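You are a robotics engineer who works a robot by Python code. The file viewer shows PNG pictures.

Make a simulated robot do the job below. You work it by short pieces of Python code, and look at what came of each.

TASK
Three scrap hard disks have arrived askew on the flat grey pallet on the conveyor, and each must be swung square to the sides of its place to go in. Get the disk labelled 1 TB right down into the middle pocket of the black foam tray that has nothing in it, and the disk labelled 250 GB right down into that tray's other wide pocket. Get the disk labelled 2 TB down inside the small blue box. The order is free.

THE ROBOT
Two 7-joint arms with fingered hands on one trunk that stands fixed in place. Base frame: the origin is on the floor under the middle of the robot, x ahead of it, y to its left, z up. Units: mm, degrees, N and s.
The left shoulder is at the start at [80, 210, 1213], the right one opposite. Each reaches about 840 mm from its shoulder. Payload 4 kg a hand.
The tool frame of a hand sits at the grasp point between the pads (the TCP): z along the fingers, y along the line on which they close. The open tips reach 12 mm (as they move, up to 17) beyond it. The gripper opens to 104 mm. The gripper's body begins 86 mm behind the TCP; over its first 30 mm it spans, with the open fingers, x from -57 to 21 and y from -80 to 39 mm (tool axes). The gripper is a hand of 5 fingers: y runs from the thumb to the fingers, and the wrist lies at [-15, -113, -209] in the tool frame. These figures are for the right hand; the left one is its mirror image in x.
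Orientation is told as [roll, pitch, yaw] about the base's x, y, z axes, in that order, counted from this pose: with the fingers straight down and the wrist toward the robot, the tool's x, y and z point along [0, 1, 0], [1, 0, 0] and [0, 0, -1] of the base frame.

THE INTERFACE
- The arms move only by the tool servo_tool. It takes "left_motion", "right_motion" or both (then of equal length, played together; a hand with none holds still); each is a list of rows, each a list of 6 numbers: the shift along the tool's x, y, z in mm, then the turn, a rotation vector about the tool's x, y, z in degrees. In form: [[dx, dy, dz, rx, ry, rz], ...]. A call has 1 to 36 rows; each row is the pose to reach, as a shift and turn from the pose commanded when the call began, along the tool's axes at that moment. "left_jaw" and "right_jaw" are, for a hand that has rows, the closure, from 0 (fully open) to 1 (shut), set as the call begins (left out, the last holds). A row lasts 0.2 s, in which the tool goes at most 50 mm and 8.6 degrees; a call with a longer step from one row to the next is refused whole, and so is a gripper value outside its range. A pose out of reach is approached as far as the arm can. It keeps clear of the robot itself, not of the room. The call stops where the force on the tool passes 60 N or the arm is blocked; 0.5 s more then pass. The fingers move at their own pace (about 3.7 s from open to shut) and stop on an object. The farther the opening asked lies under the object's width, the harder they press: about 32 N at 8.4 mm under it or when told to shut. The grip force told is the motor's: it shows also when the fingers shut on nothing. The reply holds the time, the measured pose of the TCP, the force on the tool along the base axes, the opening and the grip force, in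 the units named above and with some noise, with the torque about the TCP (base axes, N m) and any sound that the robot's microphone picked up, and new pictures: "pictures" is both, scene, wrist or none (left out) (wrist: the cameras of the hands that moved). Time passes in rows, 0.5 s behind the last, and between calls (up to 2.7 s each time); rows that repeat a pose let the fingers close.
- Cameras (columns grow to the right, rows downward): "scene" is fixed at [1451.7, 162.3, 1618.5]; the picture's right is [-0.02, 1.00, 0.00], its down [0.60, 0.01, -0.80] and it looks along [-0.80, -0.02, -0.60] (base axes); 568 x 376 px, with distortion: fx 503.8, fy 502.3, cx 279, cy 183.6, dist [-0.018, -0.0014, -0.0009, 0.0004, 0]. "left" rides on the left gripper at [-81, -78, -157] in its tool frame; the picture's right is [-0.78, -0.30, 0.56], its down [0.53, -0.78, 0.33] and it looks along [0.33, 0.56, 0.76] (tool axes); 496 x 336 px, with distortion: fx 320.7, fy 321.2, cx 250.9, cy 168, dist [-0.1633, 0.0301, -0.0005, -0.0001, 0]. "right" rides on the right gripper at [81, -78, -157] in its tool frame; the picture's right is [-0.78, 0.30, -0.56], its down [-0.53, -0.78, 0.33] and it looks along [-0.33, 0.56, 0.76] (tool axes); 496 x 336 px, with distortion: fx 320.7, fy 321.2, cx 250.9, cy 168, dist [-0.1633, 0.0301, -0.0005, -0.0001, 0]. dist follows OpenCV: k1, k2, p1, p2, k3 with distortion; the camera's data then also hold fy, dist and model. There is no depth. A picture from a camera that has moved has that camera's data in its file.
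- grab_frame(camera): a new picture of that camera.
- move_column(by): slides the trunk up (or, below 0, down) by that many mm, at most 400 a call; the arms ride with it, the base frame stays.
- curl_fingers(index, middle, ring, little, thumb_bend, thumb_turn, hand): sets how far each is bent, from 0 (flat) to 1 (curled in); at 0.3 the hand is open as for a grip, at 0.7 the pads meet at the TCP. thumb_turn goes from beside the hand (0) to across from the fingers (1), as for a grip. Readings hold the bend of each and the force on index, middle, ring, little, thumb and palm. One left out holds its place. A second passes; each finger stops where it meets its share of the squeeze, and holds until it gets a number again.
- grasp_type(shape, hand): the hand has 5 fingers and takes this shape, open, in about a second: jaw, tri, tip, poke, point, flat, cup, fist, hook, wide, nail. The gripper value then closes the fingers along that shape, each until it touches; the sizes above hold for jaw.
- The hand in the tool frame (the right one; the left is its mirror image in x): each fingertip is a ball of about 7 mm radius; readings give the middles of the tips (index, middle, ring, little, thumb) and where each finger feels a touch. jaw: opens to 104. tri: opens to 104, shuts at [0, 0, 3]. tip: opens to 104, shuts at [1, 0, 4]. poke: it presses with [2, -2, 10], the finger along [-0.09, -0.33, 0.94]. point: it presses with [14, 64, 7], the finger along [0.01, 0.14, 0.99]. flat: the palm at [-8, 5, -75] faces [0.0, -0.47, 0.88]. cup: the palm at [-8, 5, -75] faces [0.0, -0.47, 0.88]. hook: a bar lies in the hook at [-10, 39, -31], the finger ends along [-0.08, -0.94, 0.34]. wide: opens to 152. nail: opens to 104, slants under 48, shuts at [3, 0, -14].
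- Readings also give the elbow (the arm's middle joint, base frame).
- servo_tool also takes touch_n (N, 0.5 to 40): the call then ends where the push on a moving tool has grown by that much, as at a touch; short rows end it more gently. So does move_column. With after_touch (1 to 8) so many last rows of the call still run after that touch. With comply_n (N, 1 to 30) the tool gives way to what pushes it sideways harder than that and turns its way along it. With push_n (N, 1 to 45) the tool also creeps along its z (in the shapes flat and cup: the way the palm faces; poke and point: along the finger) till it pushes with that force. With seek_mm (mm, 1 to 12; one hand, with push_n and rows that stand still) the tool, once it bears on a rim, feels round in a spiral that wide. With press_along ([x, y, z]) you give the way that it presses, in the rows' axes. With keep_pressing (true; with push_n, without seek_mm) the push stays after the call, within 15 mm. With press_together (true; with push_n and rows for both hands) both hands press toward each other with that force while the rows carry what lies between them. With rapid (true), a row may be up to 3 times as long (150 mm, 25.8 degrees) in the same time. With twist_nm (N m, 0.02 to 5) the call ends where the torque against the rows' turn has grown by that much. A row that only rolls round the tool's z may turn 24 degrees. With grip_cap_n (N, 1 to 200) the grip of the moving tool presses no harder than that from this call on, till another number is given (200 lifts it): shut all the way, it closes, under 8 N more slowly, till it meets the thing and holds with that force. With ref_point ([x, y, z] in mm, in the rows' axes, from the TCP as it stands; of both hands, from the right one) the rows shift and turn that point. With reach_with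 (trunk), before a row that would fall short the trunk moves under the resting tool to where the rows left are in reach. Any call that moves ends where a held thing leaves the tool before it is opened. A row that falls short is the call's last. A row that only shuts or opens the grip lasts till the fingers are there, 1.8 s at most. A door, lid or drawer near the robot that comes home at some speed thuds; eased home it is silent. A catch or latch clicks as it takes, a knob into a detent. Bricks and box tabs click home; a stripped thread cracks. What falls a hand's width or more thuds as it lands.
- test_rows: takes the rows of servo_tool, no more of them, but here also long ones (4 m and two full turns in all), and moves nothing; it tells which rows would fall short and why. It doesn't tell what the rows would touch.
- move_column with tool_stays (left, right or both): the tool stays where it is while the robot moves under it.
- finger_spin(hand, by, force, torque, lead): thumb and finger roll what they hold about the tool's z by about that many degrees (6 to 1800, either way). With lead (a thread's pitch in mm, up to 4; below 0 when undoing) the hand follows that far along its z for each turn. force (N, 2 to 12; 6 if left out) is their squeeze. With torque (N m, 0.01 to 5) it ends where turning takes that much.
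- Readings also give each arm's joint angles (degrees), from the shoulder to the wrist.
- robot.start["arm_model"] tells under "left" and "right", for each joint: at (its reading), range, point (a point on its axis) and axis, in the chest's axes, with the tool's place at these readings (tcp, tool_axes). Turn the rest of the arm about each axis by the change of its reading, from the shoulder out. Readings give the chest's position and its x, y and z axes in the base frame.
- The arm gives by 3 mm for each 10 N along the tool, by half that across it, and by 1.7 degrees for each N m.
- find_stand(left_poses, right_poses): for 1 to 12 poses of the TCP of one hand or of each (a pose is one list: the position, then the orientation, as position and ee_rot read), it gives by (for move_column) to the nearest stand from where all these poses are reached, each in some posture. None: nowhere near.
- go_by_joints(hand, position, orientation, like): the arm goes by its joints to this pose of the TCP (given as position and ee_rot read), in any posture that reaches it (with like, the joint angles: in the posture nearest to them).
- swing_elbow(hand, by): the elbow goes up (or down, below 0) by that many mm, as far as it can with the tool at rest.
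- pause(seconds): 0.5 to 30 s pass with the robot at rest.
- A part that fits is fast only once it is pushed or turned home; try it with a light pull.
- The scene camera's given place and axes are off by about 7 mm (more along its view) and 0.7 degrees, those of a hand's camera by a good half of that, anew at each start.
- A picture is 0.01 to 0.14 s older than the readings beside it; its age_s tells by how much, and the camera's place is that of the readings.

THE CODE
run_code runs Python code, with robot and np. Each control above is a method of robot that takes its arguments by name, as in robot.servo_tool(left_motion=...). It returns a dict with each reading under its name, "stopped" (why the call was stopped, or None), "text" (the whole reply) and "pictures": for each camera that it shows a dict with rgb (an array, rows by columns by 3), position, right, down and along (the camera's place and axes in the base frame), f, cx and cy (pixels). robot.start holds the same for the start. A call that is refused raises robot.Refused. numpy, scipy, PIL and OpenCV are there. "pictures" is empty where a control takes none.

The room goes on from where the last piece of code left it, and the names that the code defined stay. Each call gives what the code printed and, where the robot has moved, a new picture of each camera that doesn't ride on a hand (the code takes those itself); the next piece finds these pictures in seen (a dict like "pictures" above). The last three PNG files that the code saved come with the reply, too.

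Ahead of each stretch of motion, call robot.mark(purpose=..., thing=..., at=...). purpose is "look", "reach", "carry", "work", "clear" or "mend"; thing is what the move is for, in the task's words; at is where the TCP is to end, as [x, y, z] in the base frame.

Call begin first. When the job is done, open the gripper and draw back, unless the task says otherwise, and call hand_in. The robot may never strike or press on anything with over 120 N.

Request:
begin()

```text
The code runs in /workdir/runs/start0.
clock: 0.0
left_position: [482.0, 344.7, 1226.0]
left_ee_rot: [0.1, 0.1, 0.0]
left_wrist_force: [0.7, 0.0, 0.7]
left_wrist_torque: [0.01, -0.02, 0.0]
left_opening: 103.9
left_grip_force: 0.0
left_shape: jaw
left_bend: [0.3, 0.3, 0.3, 0.3, 0.3, 0.97]
left_finger forces: [0.0, 0.0, 0.0, 0.0, 0.0, 0.0]
left_fingertips: [[-5.6, 58.4, 3.4], [11.0, 58.4, 3.9], [27.5, 60.3, 0.1], [43.6, 56.9, -18.7], [0.3, -58.4, 1.8]]
left_joint angles: [53.5, 86.6, -30.5, 91.0, 63.9, -115.4, 17.7]
left_elbow: [249.2, 456.3, 1180.9]
right_position: [518.6, -71.6, 1188.7]
right_ee_rot: [-0.1, 0.1, 0.0]
right_wrist_force: [0.3, -0.4, -0.4]
right_wrist_torque: [0.0, -0.01, -0.03]
right_opening: 103.7
right_grip_force: 0.2
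right_shape: jaw
right_bend: [0.3, 0.3, 0.3, 0.3, 0.3, 0.97]
right_finger forces: [0.0, 0.1, 0.0, 0.1, 0.0, 0.0]
right_fingertips: [[6.3, 58.4, 2.9], [-10.4, 58.7, 4.0], [-28.0, 58.9, 0.2], [-43.0, 57.2, -19.4], [-0.2, -59.3, 1.5]]
right_joint angles: [-43.3, 78.5, 28.0, 91.1, -49.9, -115.5, -15.0]
right_elbow: [285.8, -4.9, 1135.7]
trunk travel left (down, up): [-588.0, 252.0]
chest position: [4.3, 0.7, 1213.9]
chest axes: [[1.0, -0.0002, -0.0027], [0.0002, 1.0, -0.0015], [0.0027, 0.0015, 1.0]]
at 0 s; pictures: scene
```

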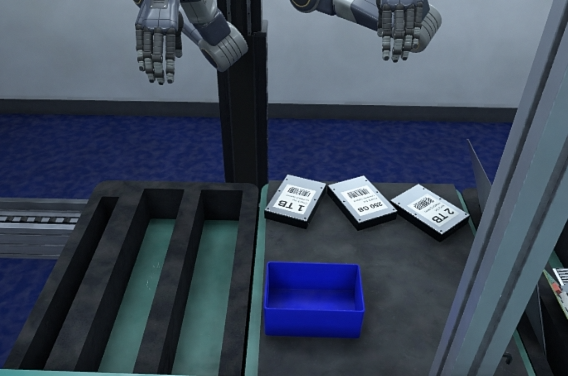

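```python
from PIL import Image
import cv2, json
print(robot.start.keys())
print(robot.start['arm_model'])
def save(p,name,scale=2,crop=None):
    a=p['rgb'] if isinstance(p,dict) else p
    if crop: a=a[crop[1]:crop[3],crop[0]:crop[2]]
    im=Image.fromarray(np.asarray(a).astype(np.uint8))
    im=im.resize((int(im.width*scale),int(im.height*scale)),Image.BICUBIC); im.save(name)
S=robot.grab_frame(camera='scene')
print(S.keys())
S=S['pictures']['scene'] if 'pictures' in S else S
print({k:v for k,v in S.items() if k!='rgb'})
def grab(c):
    r=robot.grab_frame(camera=c)
    return r['pictures'][c] if 'pictures' in r else r
L=grab('left');R=grab('right')
print({k:v for k,v in L.items() if k!='rgb'})
save(S,'s.png',3);save(L,'l.png');save(R,'r.png')
```

```text
dict_keys(['stopped', 'text', 'clock', 'left_position', 'left_ee_rot', 'left_wrist_force', 'left_wrist_torque', 'left_opening', 'left_grip_force', 'left_shape', 'left_bend', 'left_finger forces', 'left_fingertips', 'left_joint angles', 'left_elbow', 'right_position', 'right_ee_rot', 'right_wrist_force', 'right_wrist_torque', 'right_opening', 'right_grip_force', 'right_shape', 'right_bend', 'right_finger forces', 'right_fingertips', 'right_joint angles', 'right_elbow', 'trunk travel left (down, up)', 'chest position', 'chest axes', 'pictures', 'arm_model'])
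{'left': {'at': [53.51, 86.64, -30.48, 91.02, 63.88, -115.44, 17.71], 'range': [[-107.0, 107.0], [-66.0, 124.0], [-147.0, 147.0], [2.0, 147.0], [-164.0, 164.0], [-115.0, 115.0], [-172.0, 172.0]], 'point': [[76.5, 208.1, 70.6], [76.7, 208.2, 0.6], [130.2, 280.4, -4.4], [246.2, 454.2, -33.3], [274.9, 411.7, 50.2], [361.6, 355.3, 226.1], [403.9, 355.4, 170.3]], 'axis': [[-0.0027, -0.0015, 1.0], [0.8039, -0.5948, 0.0013], [-0.5939, -0.8026, 0.0558], [0.6765, -0.5357, -0.5053], [-0.4248, 0.2766, -0.862], [-0.2423, -0.9522, -0.1862], [-0.6053, -0.0016, 0.796]], 'slides': [False, False, False, False, False, False, False], 'tcp': [475.9, 340.7, 17.3], 'tool_axes': [[0.0002, 1.0, 0.0021], [1.0, -0.0002, 0.0043], [0.0043, 0.0021, -1.0]]}, 'right': {'at': [-43.3, 78.5, 27.98, 91.08, -49.94, -115.46, -14.96], 'range': [[-107.0, 107.0], [-66.0, 124.0], [-147.0, 147.0], [2.0, 147.0], [-164.0, 164.0], [-115.0, 115.0], [-172.0, 172.0]], 'point': [[76.5, -211.9, 70.0], [76.7, -211.8, 0.0], [140.9, -151.3, -17.7], [281.9, -5.7, -76.3], [309.1, -41.5, 10.8], [397.6, -89.4, 188.3], [440.0, -89.3, 132.6]], 'axis': [[0.0027, 0.0015, -1.0], [0.6859, -0.7277, 0.0008], [0.7137, 0.6724, -0.1964], [0.5389, -0.7061, -0.4594], [0.4341, -0.2346, 0.8698], [-0.2058, -0.9658, -0.1578], [0.6053, 0.0011, -0.796]], 'slides': [False, False, False, False, False, False, False], 'tcp': [512.0, -74.1, -20.4], 'tool_axes': [[0.0003, 1.0, 0.0016], [1.0, -0.0003, 0.0044], [0.0044, 0.0016, -1.0]]}}
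dict_keys(['stopped', 'text', 'taken', 'pictures'])
{'position': array([1451.7,  162.3, 1618.5]), 'right': array([-0.0202,  0.9998,  0.    ]), 'down': array([ 0.6045,  0.0122, -0.7965]), 'along': array([-0.7963, -0.0161, -0.6046]), 'f': 503.8, 'cx': 279.0, 'cy': 183.6, 'fy': 502.3, 'dist': array([-0.018 , -0.0014, -0.0009,  0.0004,  0.    ]), 'model': 'radial', 'age_s': 0.112}
{'position': array([ 405.4,  262.4, 1383.5]), 'right': array([-0.2956, -0.7773, -0.5554]), 'down': array([-0.7778,  0.5333, -0.3325]), 'along': array([ 0.5547,  0.3336, -0.7622]), 'f': 320.7, 'cx': 250.9, 'cy': 168.0, 'fy': 321.2, 'dist': array([-1.633e-01,  3.010e-02, -5.000e-04, -1.000e-04,  0.000e+00]), 'model': 'radial', 'age_s': 0.115}
at 0 s; pictures: s.png, l.png, r.png
```

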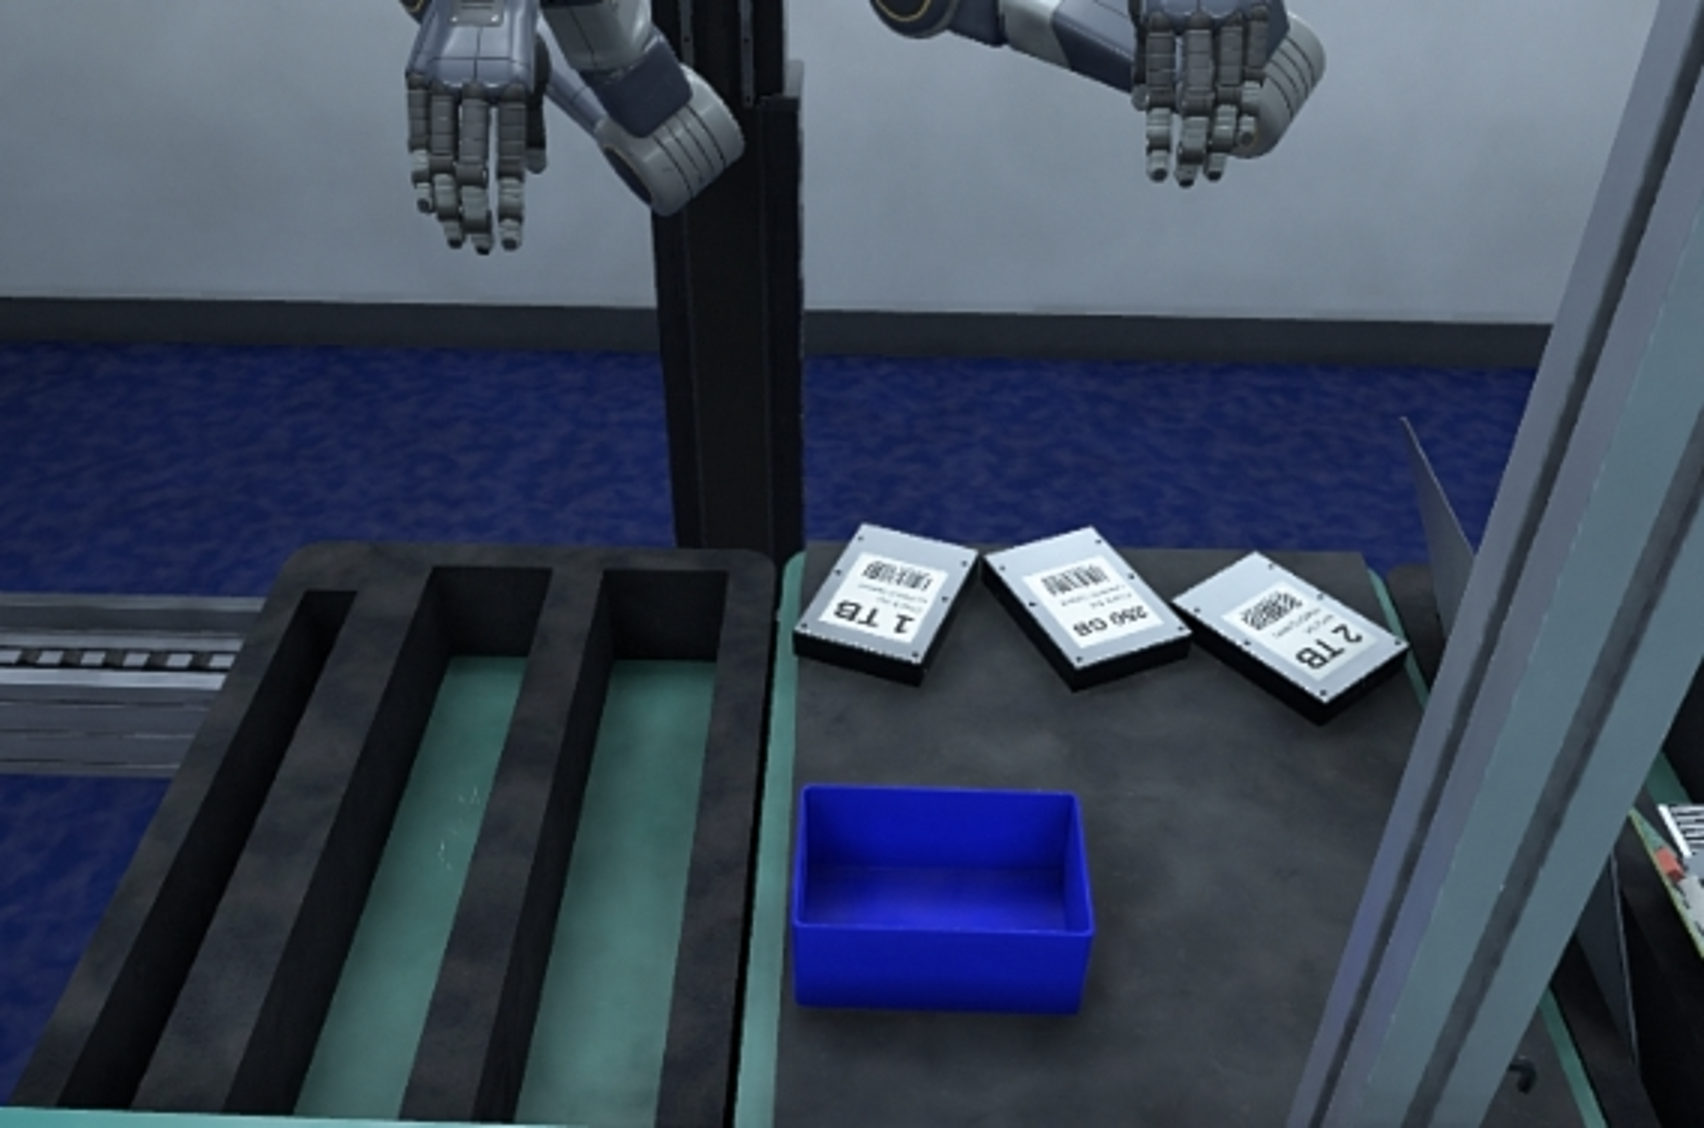

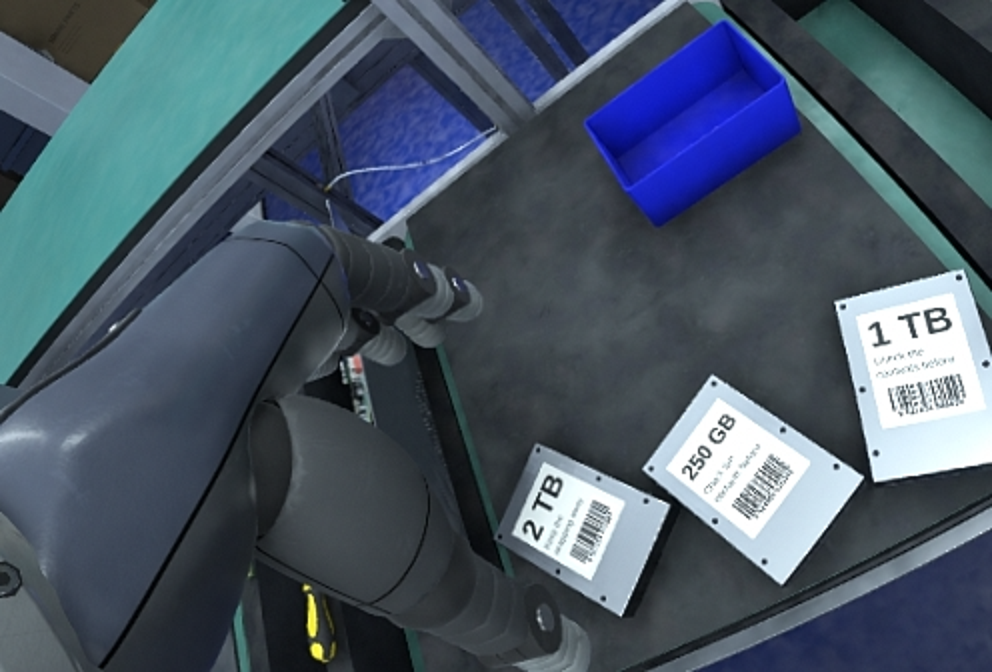

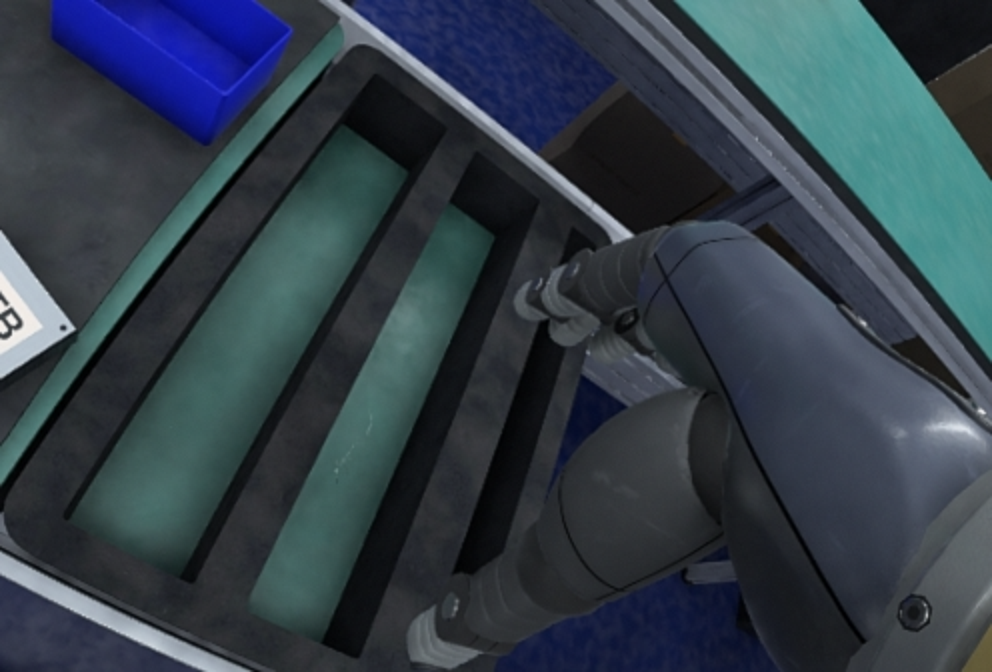

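```python
def grabn(c,n=8):
    ps=[grab(c) for _ in range(n)]
    p=dict(ps[-1]); p['rgb']=np.mean([q['rgb'].astype(float) for q in ps],0)
    for k in ['position','right','down','along']: p[k]=np.mean([q[k] for q in ps],0)
    return p
S0=grabn('scene');L0=grabn('left');R0=grabn('right')
def K(p): return np.array([[p['f'],0,p['cx']],[0,p['fy'],p['cy']],[0,0,1.]])
def Rm(p): return np.array([p['right'],p['down'],p['along']],float)
def ray(p,uv):
    x=cv2.undistortPointsIter(np.array([[uv]],float),K(p),np.array(p['dist'],float),None,None,(cv2.TERM_CRITERIA_COUNT|cv2.TERM_CRITERIA_EPS,100,1e-9))[0,0]
    d=Rm(p).T@np.array([x[0],x[1],1.]); return np.array(p['position'],float),d/np.linalg.norm(d)
def onz(p,uv,z):
    o,d=ray(p,uv); return o+d*(z-o[2])/d[2]
def proj(p,X):
    X=np.atleast_2d(np.array(X,float)); Xc=(X-p['position'])@Rm(p).T
    u,_=cv2.projectPoints(Xc,np.zeros(3),np.zeros(3),K(p),np.array(p['dist'],float)); return u[:,0,:]
def tri(obs):
    A=np.zeros((3,3));b=np.zeros(3);rs=[ray(p,uv) for p,uv in obs]
    for o,d in rs:
        M=np.eye(3)-np.outer(d,d);A+=M;b+=M@o
    X=np.linalg.solve(A,b)
    return X,[np.linalg.norm(np.cross(X-o,d)) for o,d in rs]
from PIL import ImageDraw
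def zoom(p,crop,scale,name,gamma=1.0,pts=None,lines=None,grid=10):
    a=np.asarray(p['rgb'],float)[crop[1]:crop[3],crop[0]:crop[2]]
    a=255*(a/255)**gamma
    im=Image.fromarray(a.clip(0,255).astype(np.uint8)).resize((int(a.shape[1]*scale),int(a.shape[0]*scale)),Image.BICUBIC)
    d=ImageDraw.Draw(im)
    T=lambda u:((u[0]-crop[0]+.5)*scale,(u[1]-crop[1]+.5)*scale)
    if grid:
        for x in range((crop[0]//grid+1)*grid,crop[2],grid):
            X=T((x,0))[0]; d.line([X,0,X,6],fill=(255,255,0)); d.text((X-8,7),str(x),fill=(255,255,0))
            for y in range((crop[1]//grid+1)*grid,crop[3],grid):
                Y=T((0,y))[1]; d.point([X,Y],fill=(255,255,0))
        for y in range((crop[1]//grid+1)*grid,crop[3],grid):
            Y=T((0,y))[1]; d.line([0,Y,6,Y],fill=(255,255,0)); d.text((8,Y-5),str(y),fill=(255,255,0))
    if pts is not None:
        for u in pts:
            X,Y=T(u); d.ellipse([X-3,Y-3,X+3,Y+3],outline=(255,0,0))
    if lines is not None:
        for l in lines: d.line([T(u) for u in l],fill=(255,0,0))
    im.save(name)
np.set_printoptions(precision=1,suppress=True)
zoom(S0,(255,160,480,260),7,'a.png',.7)
zoom(L0,(235,120,496,320),6,'b.png',.7)
zoom(R0,(0,0,320,336),4,'c.png',.6,grid=20)
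```

```text
at 0 s; pictures: a.png, b.png, c.png
```

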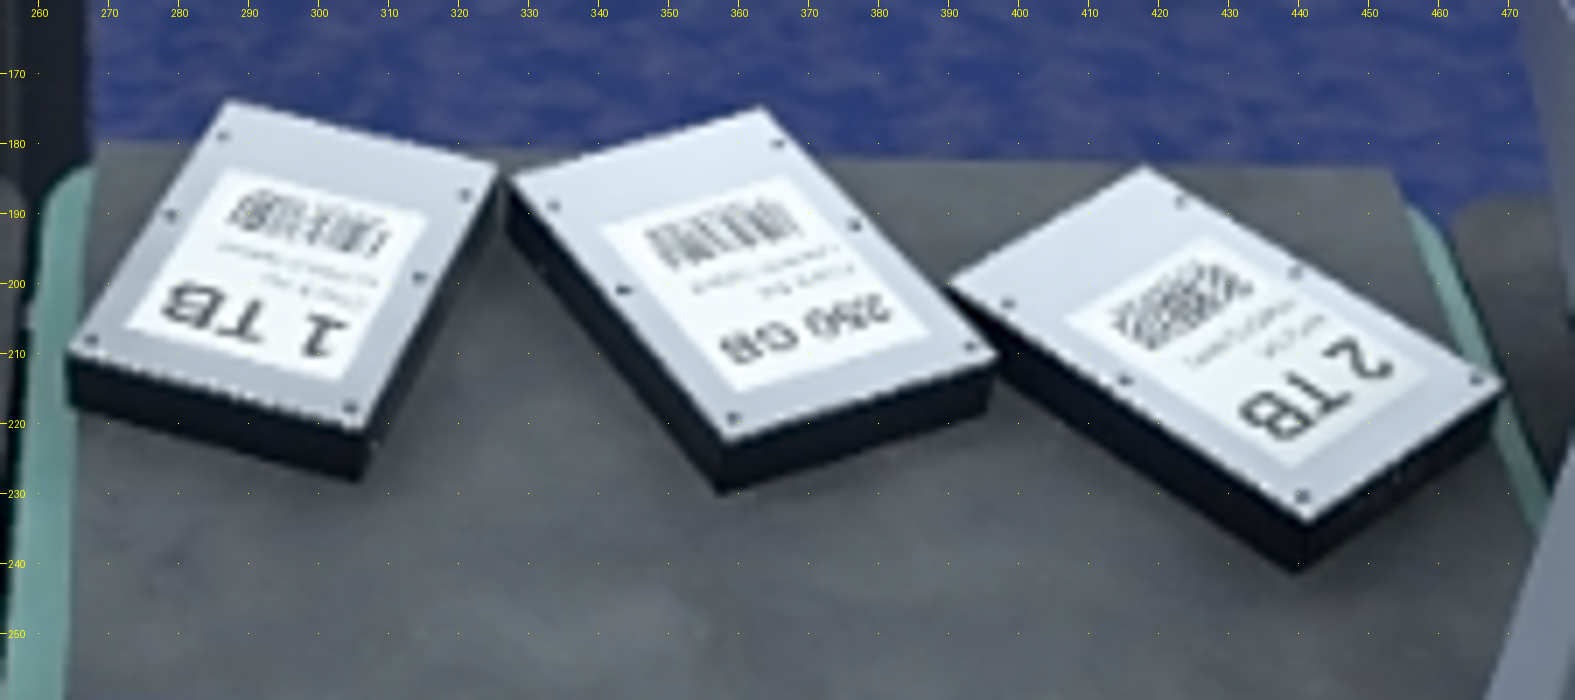

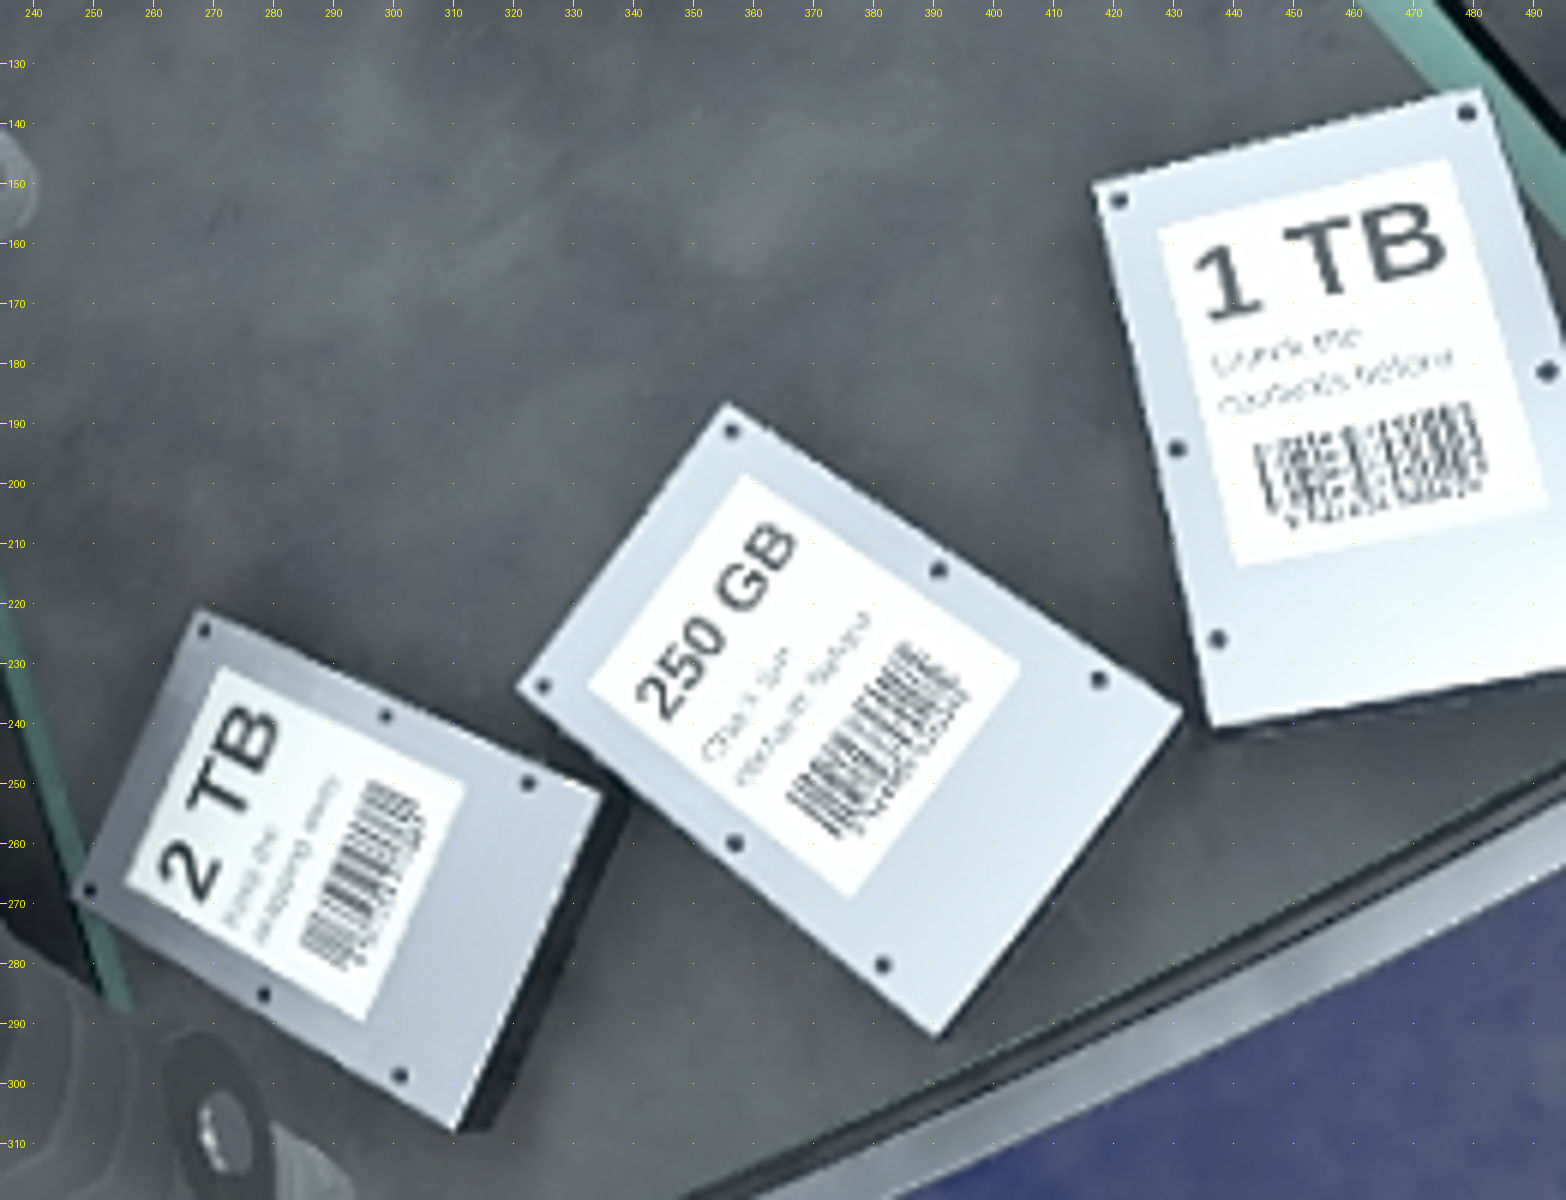

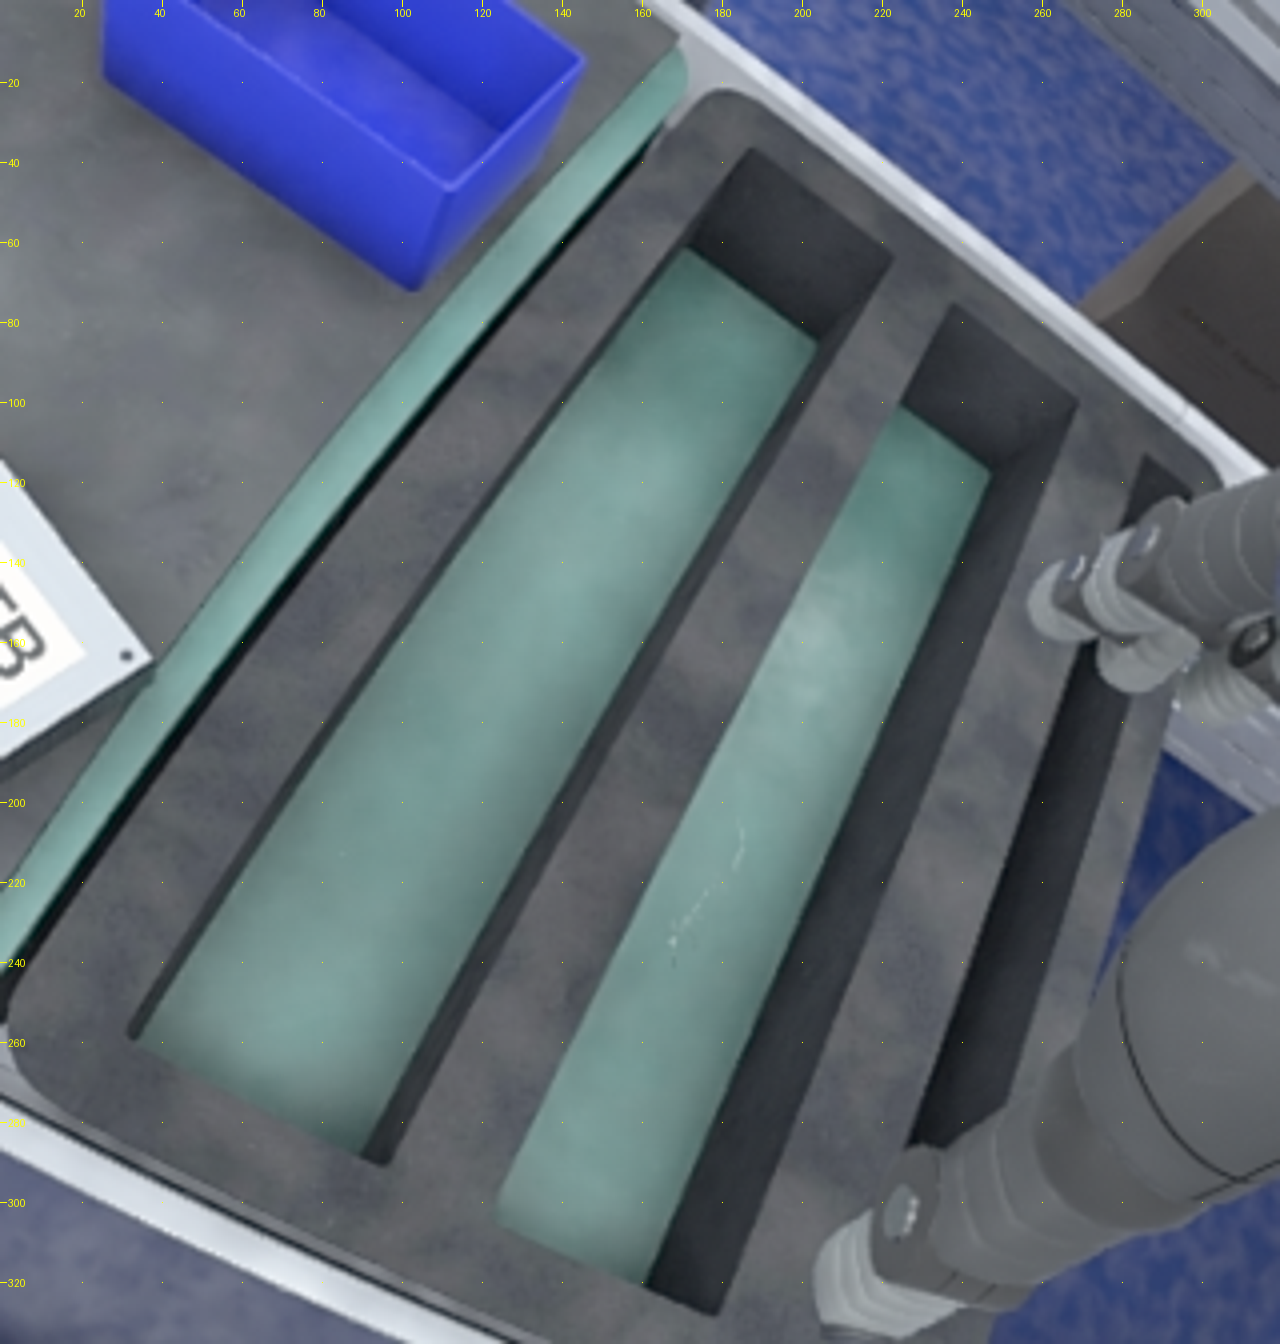

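```python
zoom(S0,(0,170,290,376),5,'a.png',.55)
zoom(S0,(250,250,380,350),9,'b.png',.7)
zoom(L0,(280,0,496,140),7,'c.png',.6)
```

```text
at 0 s; pictures: a.png, b.png, c.png
```

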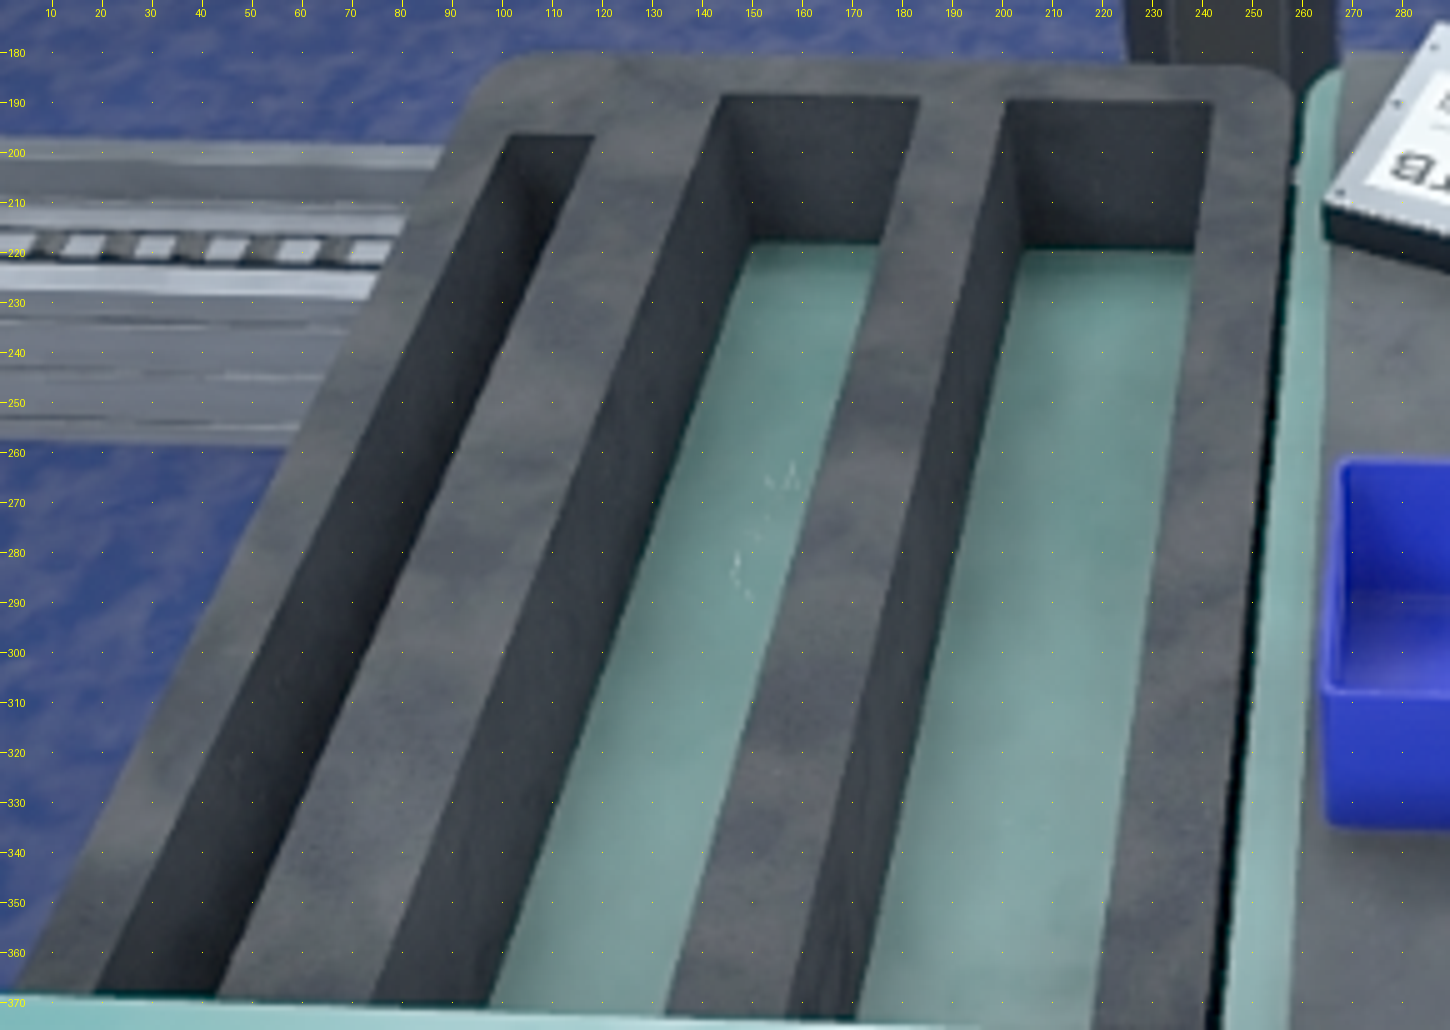

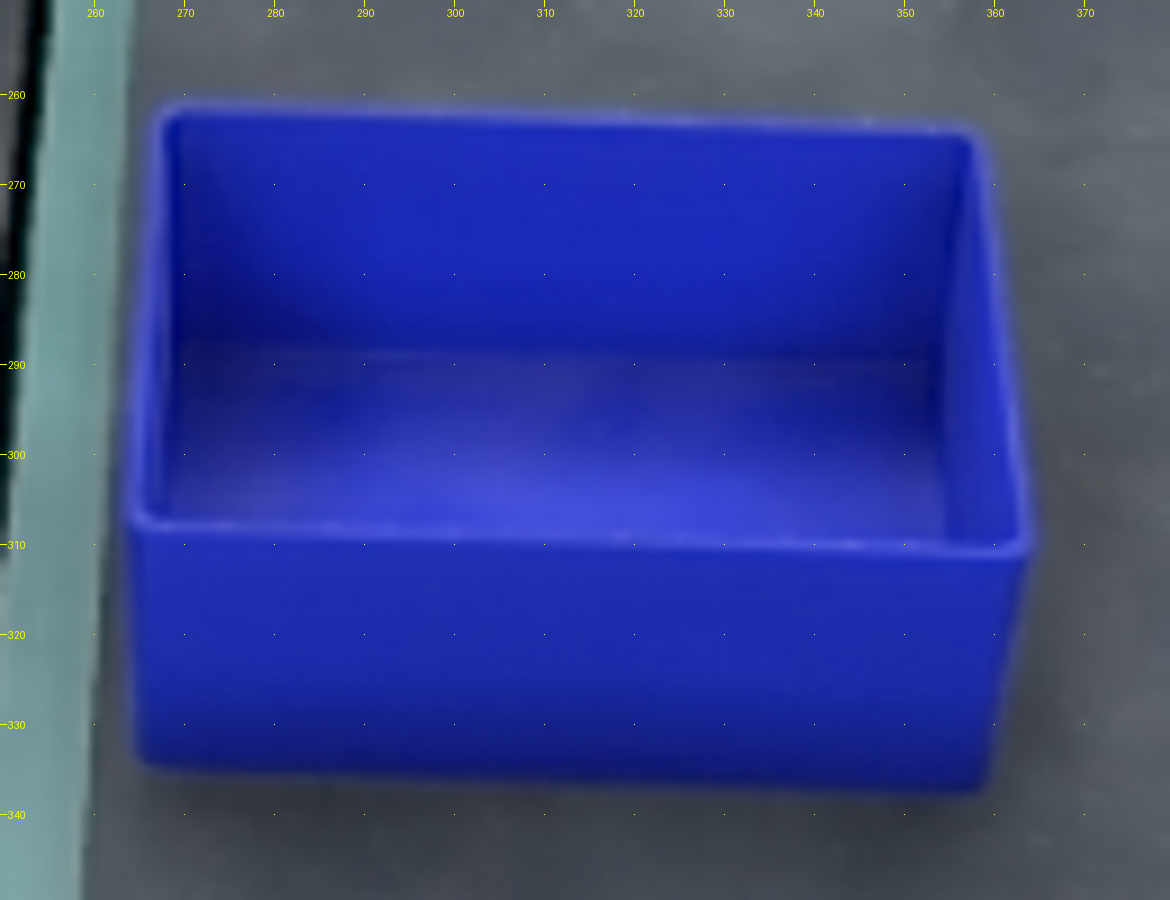

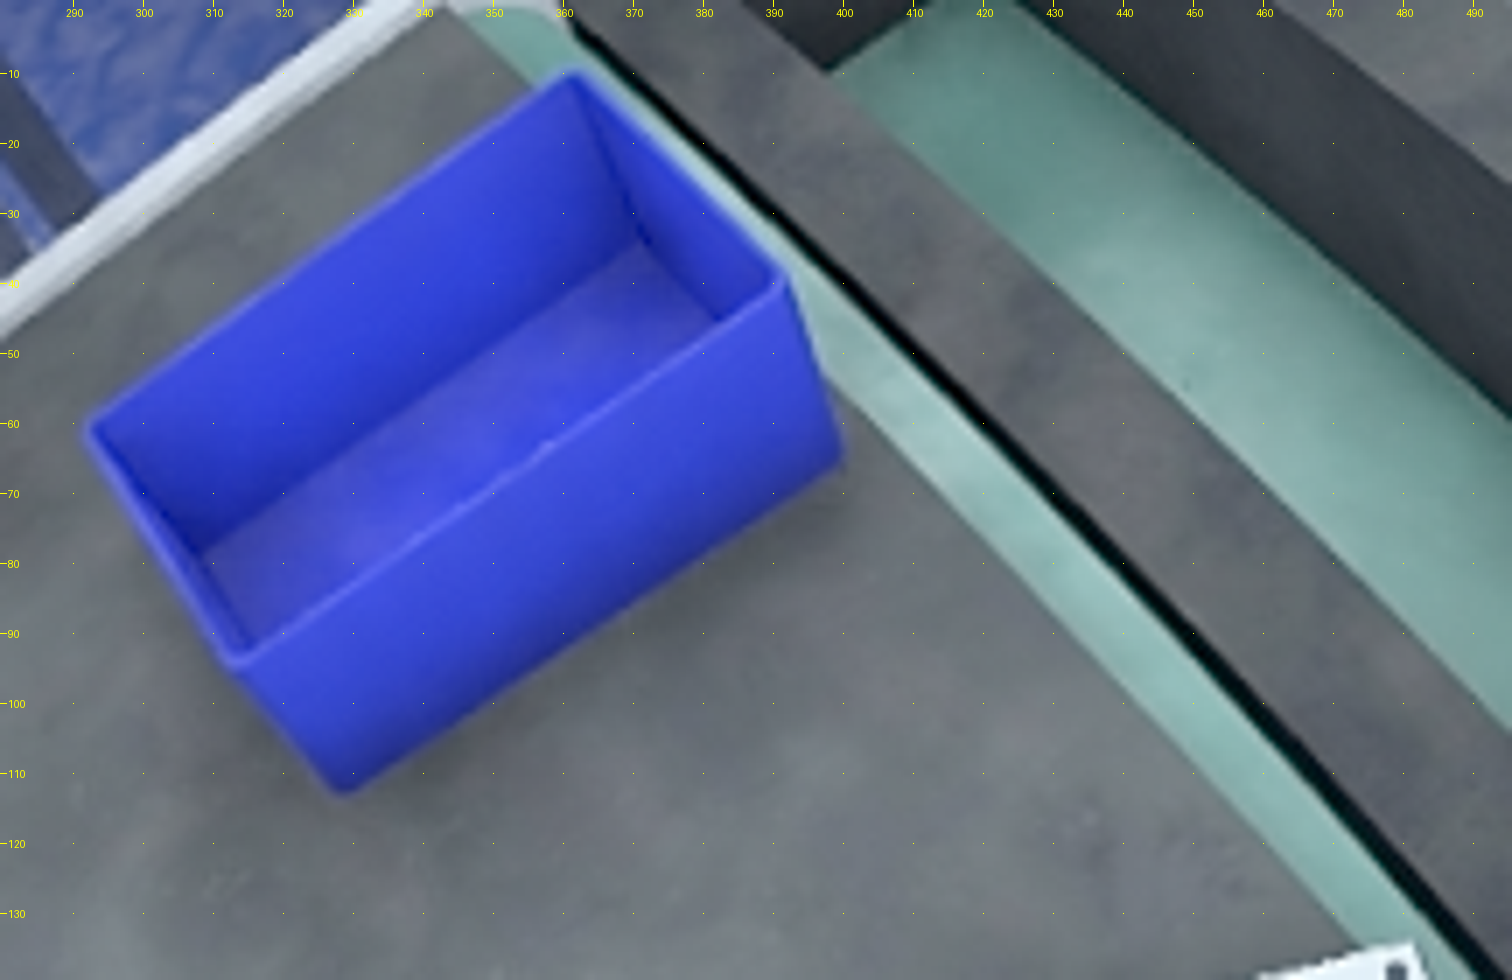

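```python
def Z(c,s): return lambda X,Y:(X/s+c[0]-.5,Y/s+c[1]-.5)
sd=Z((255,160),7);ld=Z((235,120),6);rd=Z((0,0),4);sb=Z((250,250),9);lb=Z((280,0),7);st=Z((0,170),5)
OBS={
'1A':{'S0':sd(364,430),'L0':ld(1091,184)},
'1B':{'S0':sd(65,351),'L0':ld(1480,87),'R0':rd(153,659)},
'1C':{'S0':sd(228,99)},
'1D':{'S0':sd(499,165),'L0':ld(1212,728)},
'gA':{'S0':sd(999,354),'L0':ld(514,688)},
'gB':{'S0':sd(726,441),'L0':ld(726,400)},
'gC':{'S0':sd(509,180),'L0':ld(1184,711)},
'gD':{'S0':sd(764,105),'L0':ld(936,1038)},
'2A':{'S0':sd(1504,384),'L0':ld(68,897)},
'2B':{'S0':sd(1308,522),'L0':ld(198,607)},
'2C':{'S0':sd(947,282),'L0':ld(604,795)},
'2D':{'S0':sd(1147,164),'L0':ld(456,1132)},
'bnm':{'S0':sb(160,106),'L0':lb(787,279),'R0':rd(450,191)},
'bnp':{'S0':sb(980,128),'L0':lb(236,668)},
'bfp':{'S0':sb(1030,553),'L0':lb(85,428)},
'bfm':{'S0':sb(133,524),'L0':lb(574,66),'R0':rd(586,60)},
'Wnm':{'S0':st(1005,99),'R0':rd(386,1166)},
'Wnp':{'S0':st(1214,101),'R0':rd(127,1037)},
'Mnm':{'S0':st(722,95),'R0':rd(718,1316)},
'Mnp':{'S0':st(920,97),'R0':rd(490,1219)},
'Wfp':{'R0':rd(751,147)},'Wfm':{'R0':rd(893,258)},'Mfp':{'R0':rd(954,303)},'Mfm':{'R0':rd(1078,402)},
'Wnm_f':{'S0':st(1023,249)},'Mnm_f':{'S0':st(751,241)},
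'Wfp_f':{'R0':rd(686,248)},'Wfm_f':{'R0':rd(817,343)},'Mfm_f':{'R0':rd(991,472)},
'1A_b':{'S0':sd(361,484)},'1B_b':{'S0':sd(68,404)},'gB_b':{'S0':sd(721,496)},'gA_b':{'S0':sd(987,410)},'2B_b':{'S0':sd(1296,575)},
}
PICS={'S0':S0,'L0':L0,'R0':R0}
P={}
for k,o in OBS.items():
    if len(o)>1:
        X,e=tri([(PICS[c],u) for c,u in o.items()]);P[k]=X;print(k,X,np.array(e))
for d in '1g2':
    for a,b in ['AB','BC','CD','DA']:
        if d+a in P and d+b in P: print(d,a,b,np.linalg.norm(P[d+a]-P[d+b]))
```

```text
1A [616.9 206.  882.1] [0. 0.]
1B [582.  109.1 880.2] [2.8 4.9 5.9]
1D [481.8 255.  885.5] [0.5 0.5]
gA [577.5 409.2 882.9] [2.5 2.5]
gB [619.4 318.5 881.6] [1. 1.]
gC [488.6 258.3 884.2] [0.3 0.3]
gD [447.5 348.  887.1] [2.3 2.3]
2A [587.8 568.8 880.3] [3.4 3.4]
2B [651.3 492.4 878.6] [2.3 2.3]
2C [539.4 398.7 881.9] [2.2 2.2]
2D [476.4 475.3 883.6] [4.1 4.1]
bnm [788.2 126.  928.3] [1.9 4.8 5.4]
bnp [790.8 296.1 930.4] [1.1 1.1]
bfp [899.2 295.  928.4] [0.6 0.6]
bfm [896.  124.7 926.6] [1.8 4.4 5.2]
Wnm [474.2 -52.3 855.6] [0.9 0.9]
Wnp [472.6  47.5 854. ] [4.4 4.4]
Mnm [ 474.5 -190.7  855.6] [1.3 1.3]
Mnp [473.2 -94.1 855.4] [0.4 0.4]
1 A B 103.00826806312384
1 D A 143.75861974375596
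g A B 99.93678710403753
g B C 144.04476515925623
g C D 98.68545431318965
g D A 143.81573091654695
2 A B 99.31340461274688
2 B C 145.93823792093096
2 C D 99.16687561612439
2 D A 145.42345687187756
at 0 s; pictures: none, as the robot has not moved
```

```python
from scipy.optimize import least_squares
from scipy.spatial.transform import Rotation as Rot
def corr(p,c):
    q=dict(p); R=Rm(p); U,_,Vt=np.linalg.svd(R); R=U@Vt
    q['position']=np.array(p['position'])+R.T@c[:3]
    R2=Rot.from_rotvec(np.radians(c[3:])).as_matrix()@R
    q['right'],q['down'],q['along']=R2; return q
def rz(a):
    a=np.radians(a);return np.array([[np.cos(a),-np.sin(a),0],[np.sin(a),np.cos(a),0],[0,0,1]])
V0=dict(dl=146,dw=101,zt=882,dh=26,x1=532,y1=182,a1=-20,xg=533,yg=333,ag=25,x2=563,y2=484,a2=40,
 bx=843,by=210,ba=0,bl=170,bw=108,bz=928,tz=855,tf=770,ta=0,tx0=474,tx1=930,w0=47,w1=-52,m0=-94,m1=-191)
for c in 'SLR':
    for i in range(6): V0[c+str(i)]=0.
def model(v):
    M={}
    for d in '1g2':
        for n,(sx,sy) in zip('ABCD',[(1,1),(1,-1),(-1,-1),(-1,1)]):
            M[d+n]=np.array([v['x'+d],v['y'+d],v['zt']])+rz(v['a'+d])@[sx*v['dl']/2,sy*v['dw']/2,0]
            M[d+n+'_b']=M[d+n]-[0,0,v['dh']]
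    for n,(sx,sy) in {'bnm':(-1,-1),'bnp':(-1,1),'bfp':(1,1),'bfm':(1,-1)}.items():
        M[n]=np.array([v['bx'],v['by'],v['bz']])+rz(v['ba'])@[sx*v['bw']/2,sy*v['bl']/2,0]
    for pk,(yp,ym) in {'W':('w0','w1'),'M':('m0','m1')}.items():
        for e,x in (('n','tx0'),('f','tx1')):
            for s,y in (('p',yp),('m',ym)):
                X=np.array([700,0,0])+rz(v['ta'])@[v[x]-700,v[y],0]
                M[pk+e+s]=X+[0,0,v['tz']];M[pk+e+s+'_f']=X+[0,0,v['tf']]
    return M
def cams(v): return {n:corr(p,np.array([v[n[0]+str(i)] for i in range(6)])) for n,p in PICS.items()}
def priors(v):
    r=[]
    for c,s in (('S',1),('L',.6),('R',.6)):
        r+= [v[c+'0']/(5*s),v[c+'1']/(5*s),v[c+'2']/(8*s)]+[v[c+str(i)]/(.5*s) for i in (3,4,5)]
    return r
keys=list(V0)
def res(x):
    v=dict(zip(keys,x));M=model(v);C=cams(v);r=priors(v)
    for k,o in OBS.items():
        for c,u in o.items(): r+=list((proj(C[c],M[k])[0]-u)/.4)
    return np.array(r)
sol=least_squares(res,[V0[k] for k in keys],loss='soft_l1')
V=dict(zip(keys,sol.x));sdv=np.sqrt(np.diag(np.linalg.inv(sol.jac.T@sol.jac)))
for k,s in zip(keys,sdv):print(k,round(V[k],2),'+-',round(s,2))
print(res(sol.x))
```

```text
dl 147.53 +- 1.19
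dw 101.39 +- 0.85
zt 863.99 +- 5.22
dh 23.35 +- 0.79
x1 535.06 +- 2.99
y1 181.04 +- 2.51
a1 -19.91 +- 0.28
xg 535.56 +- 3.07
yg 333.75 +- 2.86
ag 24.84 +- 0.26
x2 566.17 +- 3.24
y2 486.28 +- 3.64
a2 39.81 +- 0.29
bx 851.71 +- 3.81
by 210.09 +- 2.56
ba -0.55 +- 0.27
bl 169.82 +- 1.42
bw 108.71 +- 1.02
bz 917.74 +- 4.68
tz 830.54 +- 5.73
tf 731.43 +- 6.58
ta 0.12 +- 0.2
tx0 475.12 +- 3.15
tx1 1022.44 +- 5.83
w0 47.14 +- 2.68
w1 -55.3 +- 3.06
m0 -99.03 +- 3.3
m1 -198.84 +- 3.9
S0 -1.22 +- 3.56
S1 2.33 +- 4.69
S2 1.64 +- 7.15
S3 0.77 +- 0.23
S4 0.09 +- 0.16
S5 0.32 +- 0.16
L0 0.77 +- 2.64
L1 0.76 +- 2.64
L2 0.5 +- 3.37
L3 0.08 +- 0.21
L4 -0.14 +- 0.22
L5 -0.04 +- 0.19
R0 0.57 +- 2.52
R1 -1.2 +- 2.75
R2 -3.7 +- 3.58
R3 -0.05 +- 0.2
R4 -0.03 +- 0.19
R5 -0.02 +- 0.19
[-0.2  0.5  0.2  1.5  0.2  0.6  0.3  0.3  0.1  0.3 -0.5 -0.1  0.2 -0.4
 -0.8 -0.2 -0.1 -0.1 -0.5 -0.2 -0.1  0.5  0.7  0.4  0.2 -1.   0.1  0.3
 -0.3  0.2  0.5 -0.4 -0.4  0.2 -0.1  1.3  0.2 -0.   0.7 -0.1  0.   0.6
  0.3 -1.3  0.5 -0.5 -0.2  0.8 -0.2 -0.   0.5  0.4  0.5  0.2  0.5 -0.7
  0.2 -0.3  0.3 -0.7 -0.2 -0.3 -0.8  0.3 -0.4  0.   0.7  0.   1.1  0.4
  0.8 -0.1 -0.5  0.1 -0.7  0.1 -0.3 -0.4 -0.6 -0.2 -0.1  0.4  0.1  0.2
 -0.4 -0.2  0.7  0.1 -0.1  1.2 -1.4  0.8 -0.1 -0.7 -0.6 -0.4 -0.7  0.5
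 -0.4  0.3  1.  -0.8 -0.2  0.5  0.3 -0.8 -1.4 -0.6  0.3 -0.3  0.4 -1.2
  0.2  0.2 -0.1 -0.1  0.5  0.9 -0.1  0.4 -0.4 -0.3  0.   0.6 -0.2 -0.5
  0.4  0.4 -0.6 -0.3]
at 0 s; pictures: none, as the robot has not moved
```

```python
from scipy.ndimage import map_coordinates, gaussian_filter1d
S0=grabn('scene',16);L0=grabn('left',16);R0=grabn('right',16)
PICS={'S0':S0,'L0':L0,'R0':R0}
C=cams(V);M=model(V)
def ortho(p,z,xr,yr,s=1.,gamma=.6):
    xs=np.arange(xr[1],xr[0],-1/s);ys=np.arange(yr[1],yr[0],-1/s)
    X,Y=np.meshgrid(xs,ys,indexing='ij');Pn=np.c_[X.ravel(),Y.ravel(),np.full(X.size,z)]
    Xc=(Pn-p['position'])@Rm(p).T;x=Xc[:,0]/Xc[:,2];y=Xc[:,1]/Xc[:,2];r2=x*x+y*y;k1,k2,p1,p2,_=p['dist']
    f=1+k1*r2+k2*r2*r2
    u=(x*f+2*p1*x*y+p2*(r2+2*x*x))*p['f']+p['cx'];v=(y*f+p1*(r2+2*y*y)+2*p2*x*y)*p['fy']+p['cy']
    u[(Xc[:,2]<=0)|(r2>2)]=-100
    im=cv2.remap(np.asarray(p['rgb'],np.float32),u.reshape(X.shape).astype(np.float32),v.reshape(X.shape).astype(np.float32),cv2.INTER_CUBIC)
    return (255*(im.clip(0,255)/255)**gamma).astype(np.uint8)
def ortho_save(p,z,xr,yr,name,s=1.,gamma=.6,grid=50,polys=()):
    im=Image.fromarray(ortho(p,z,xr,yr,s,gamma));d=ImageDraw.Draw(im)
    for x in range((int(xr[0])//grid+1)*grid,int(xr[1]),grid):
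        d.text((2,(xr[1]-x)*s-5),str(x),fill=(255,255,0))
        for y in range((int(yr[0])//grid+1)*grid,int(yr[1]),grid):
            X,Y=(yr[1]-y)*s,(xr[1]-x)*s;d.line([X-2,Y,X+2,Y],fill=(255,255,0));d.line([X,Y-2,X,Y+2],fill=(255,255,0))
    for y in range((int(yr[0])//grid+1)*grid,int(yr[1]),grid): d.text(((yr[1]-y)*s-8,2),str(y),fill=(255,255,0))
    for pl in polys: d.line([((yr[1]-q[1])*s,(xr[1]-q[0])*s) for q in list(pl)+[pl[0]]],fill=(255,0,0))
    im.save(name)
for n,f in (('S0','a.png'),('L0','b.png'),('R0','c.png')):
    ortho_save(C[n],835,(380,1150),(-350,850),f,1.2)
```

```text
at 0 s; pictures: a.png, b.png, c.png
```

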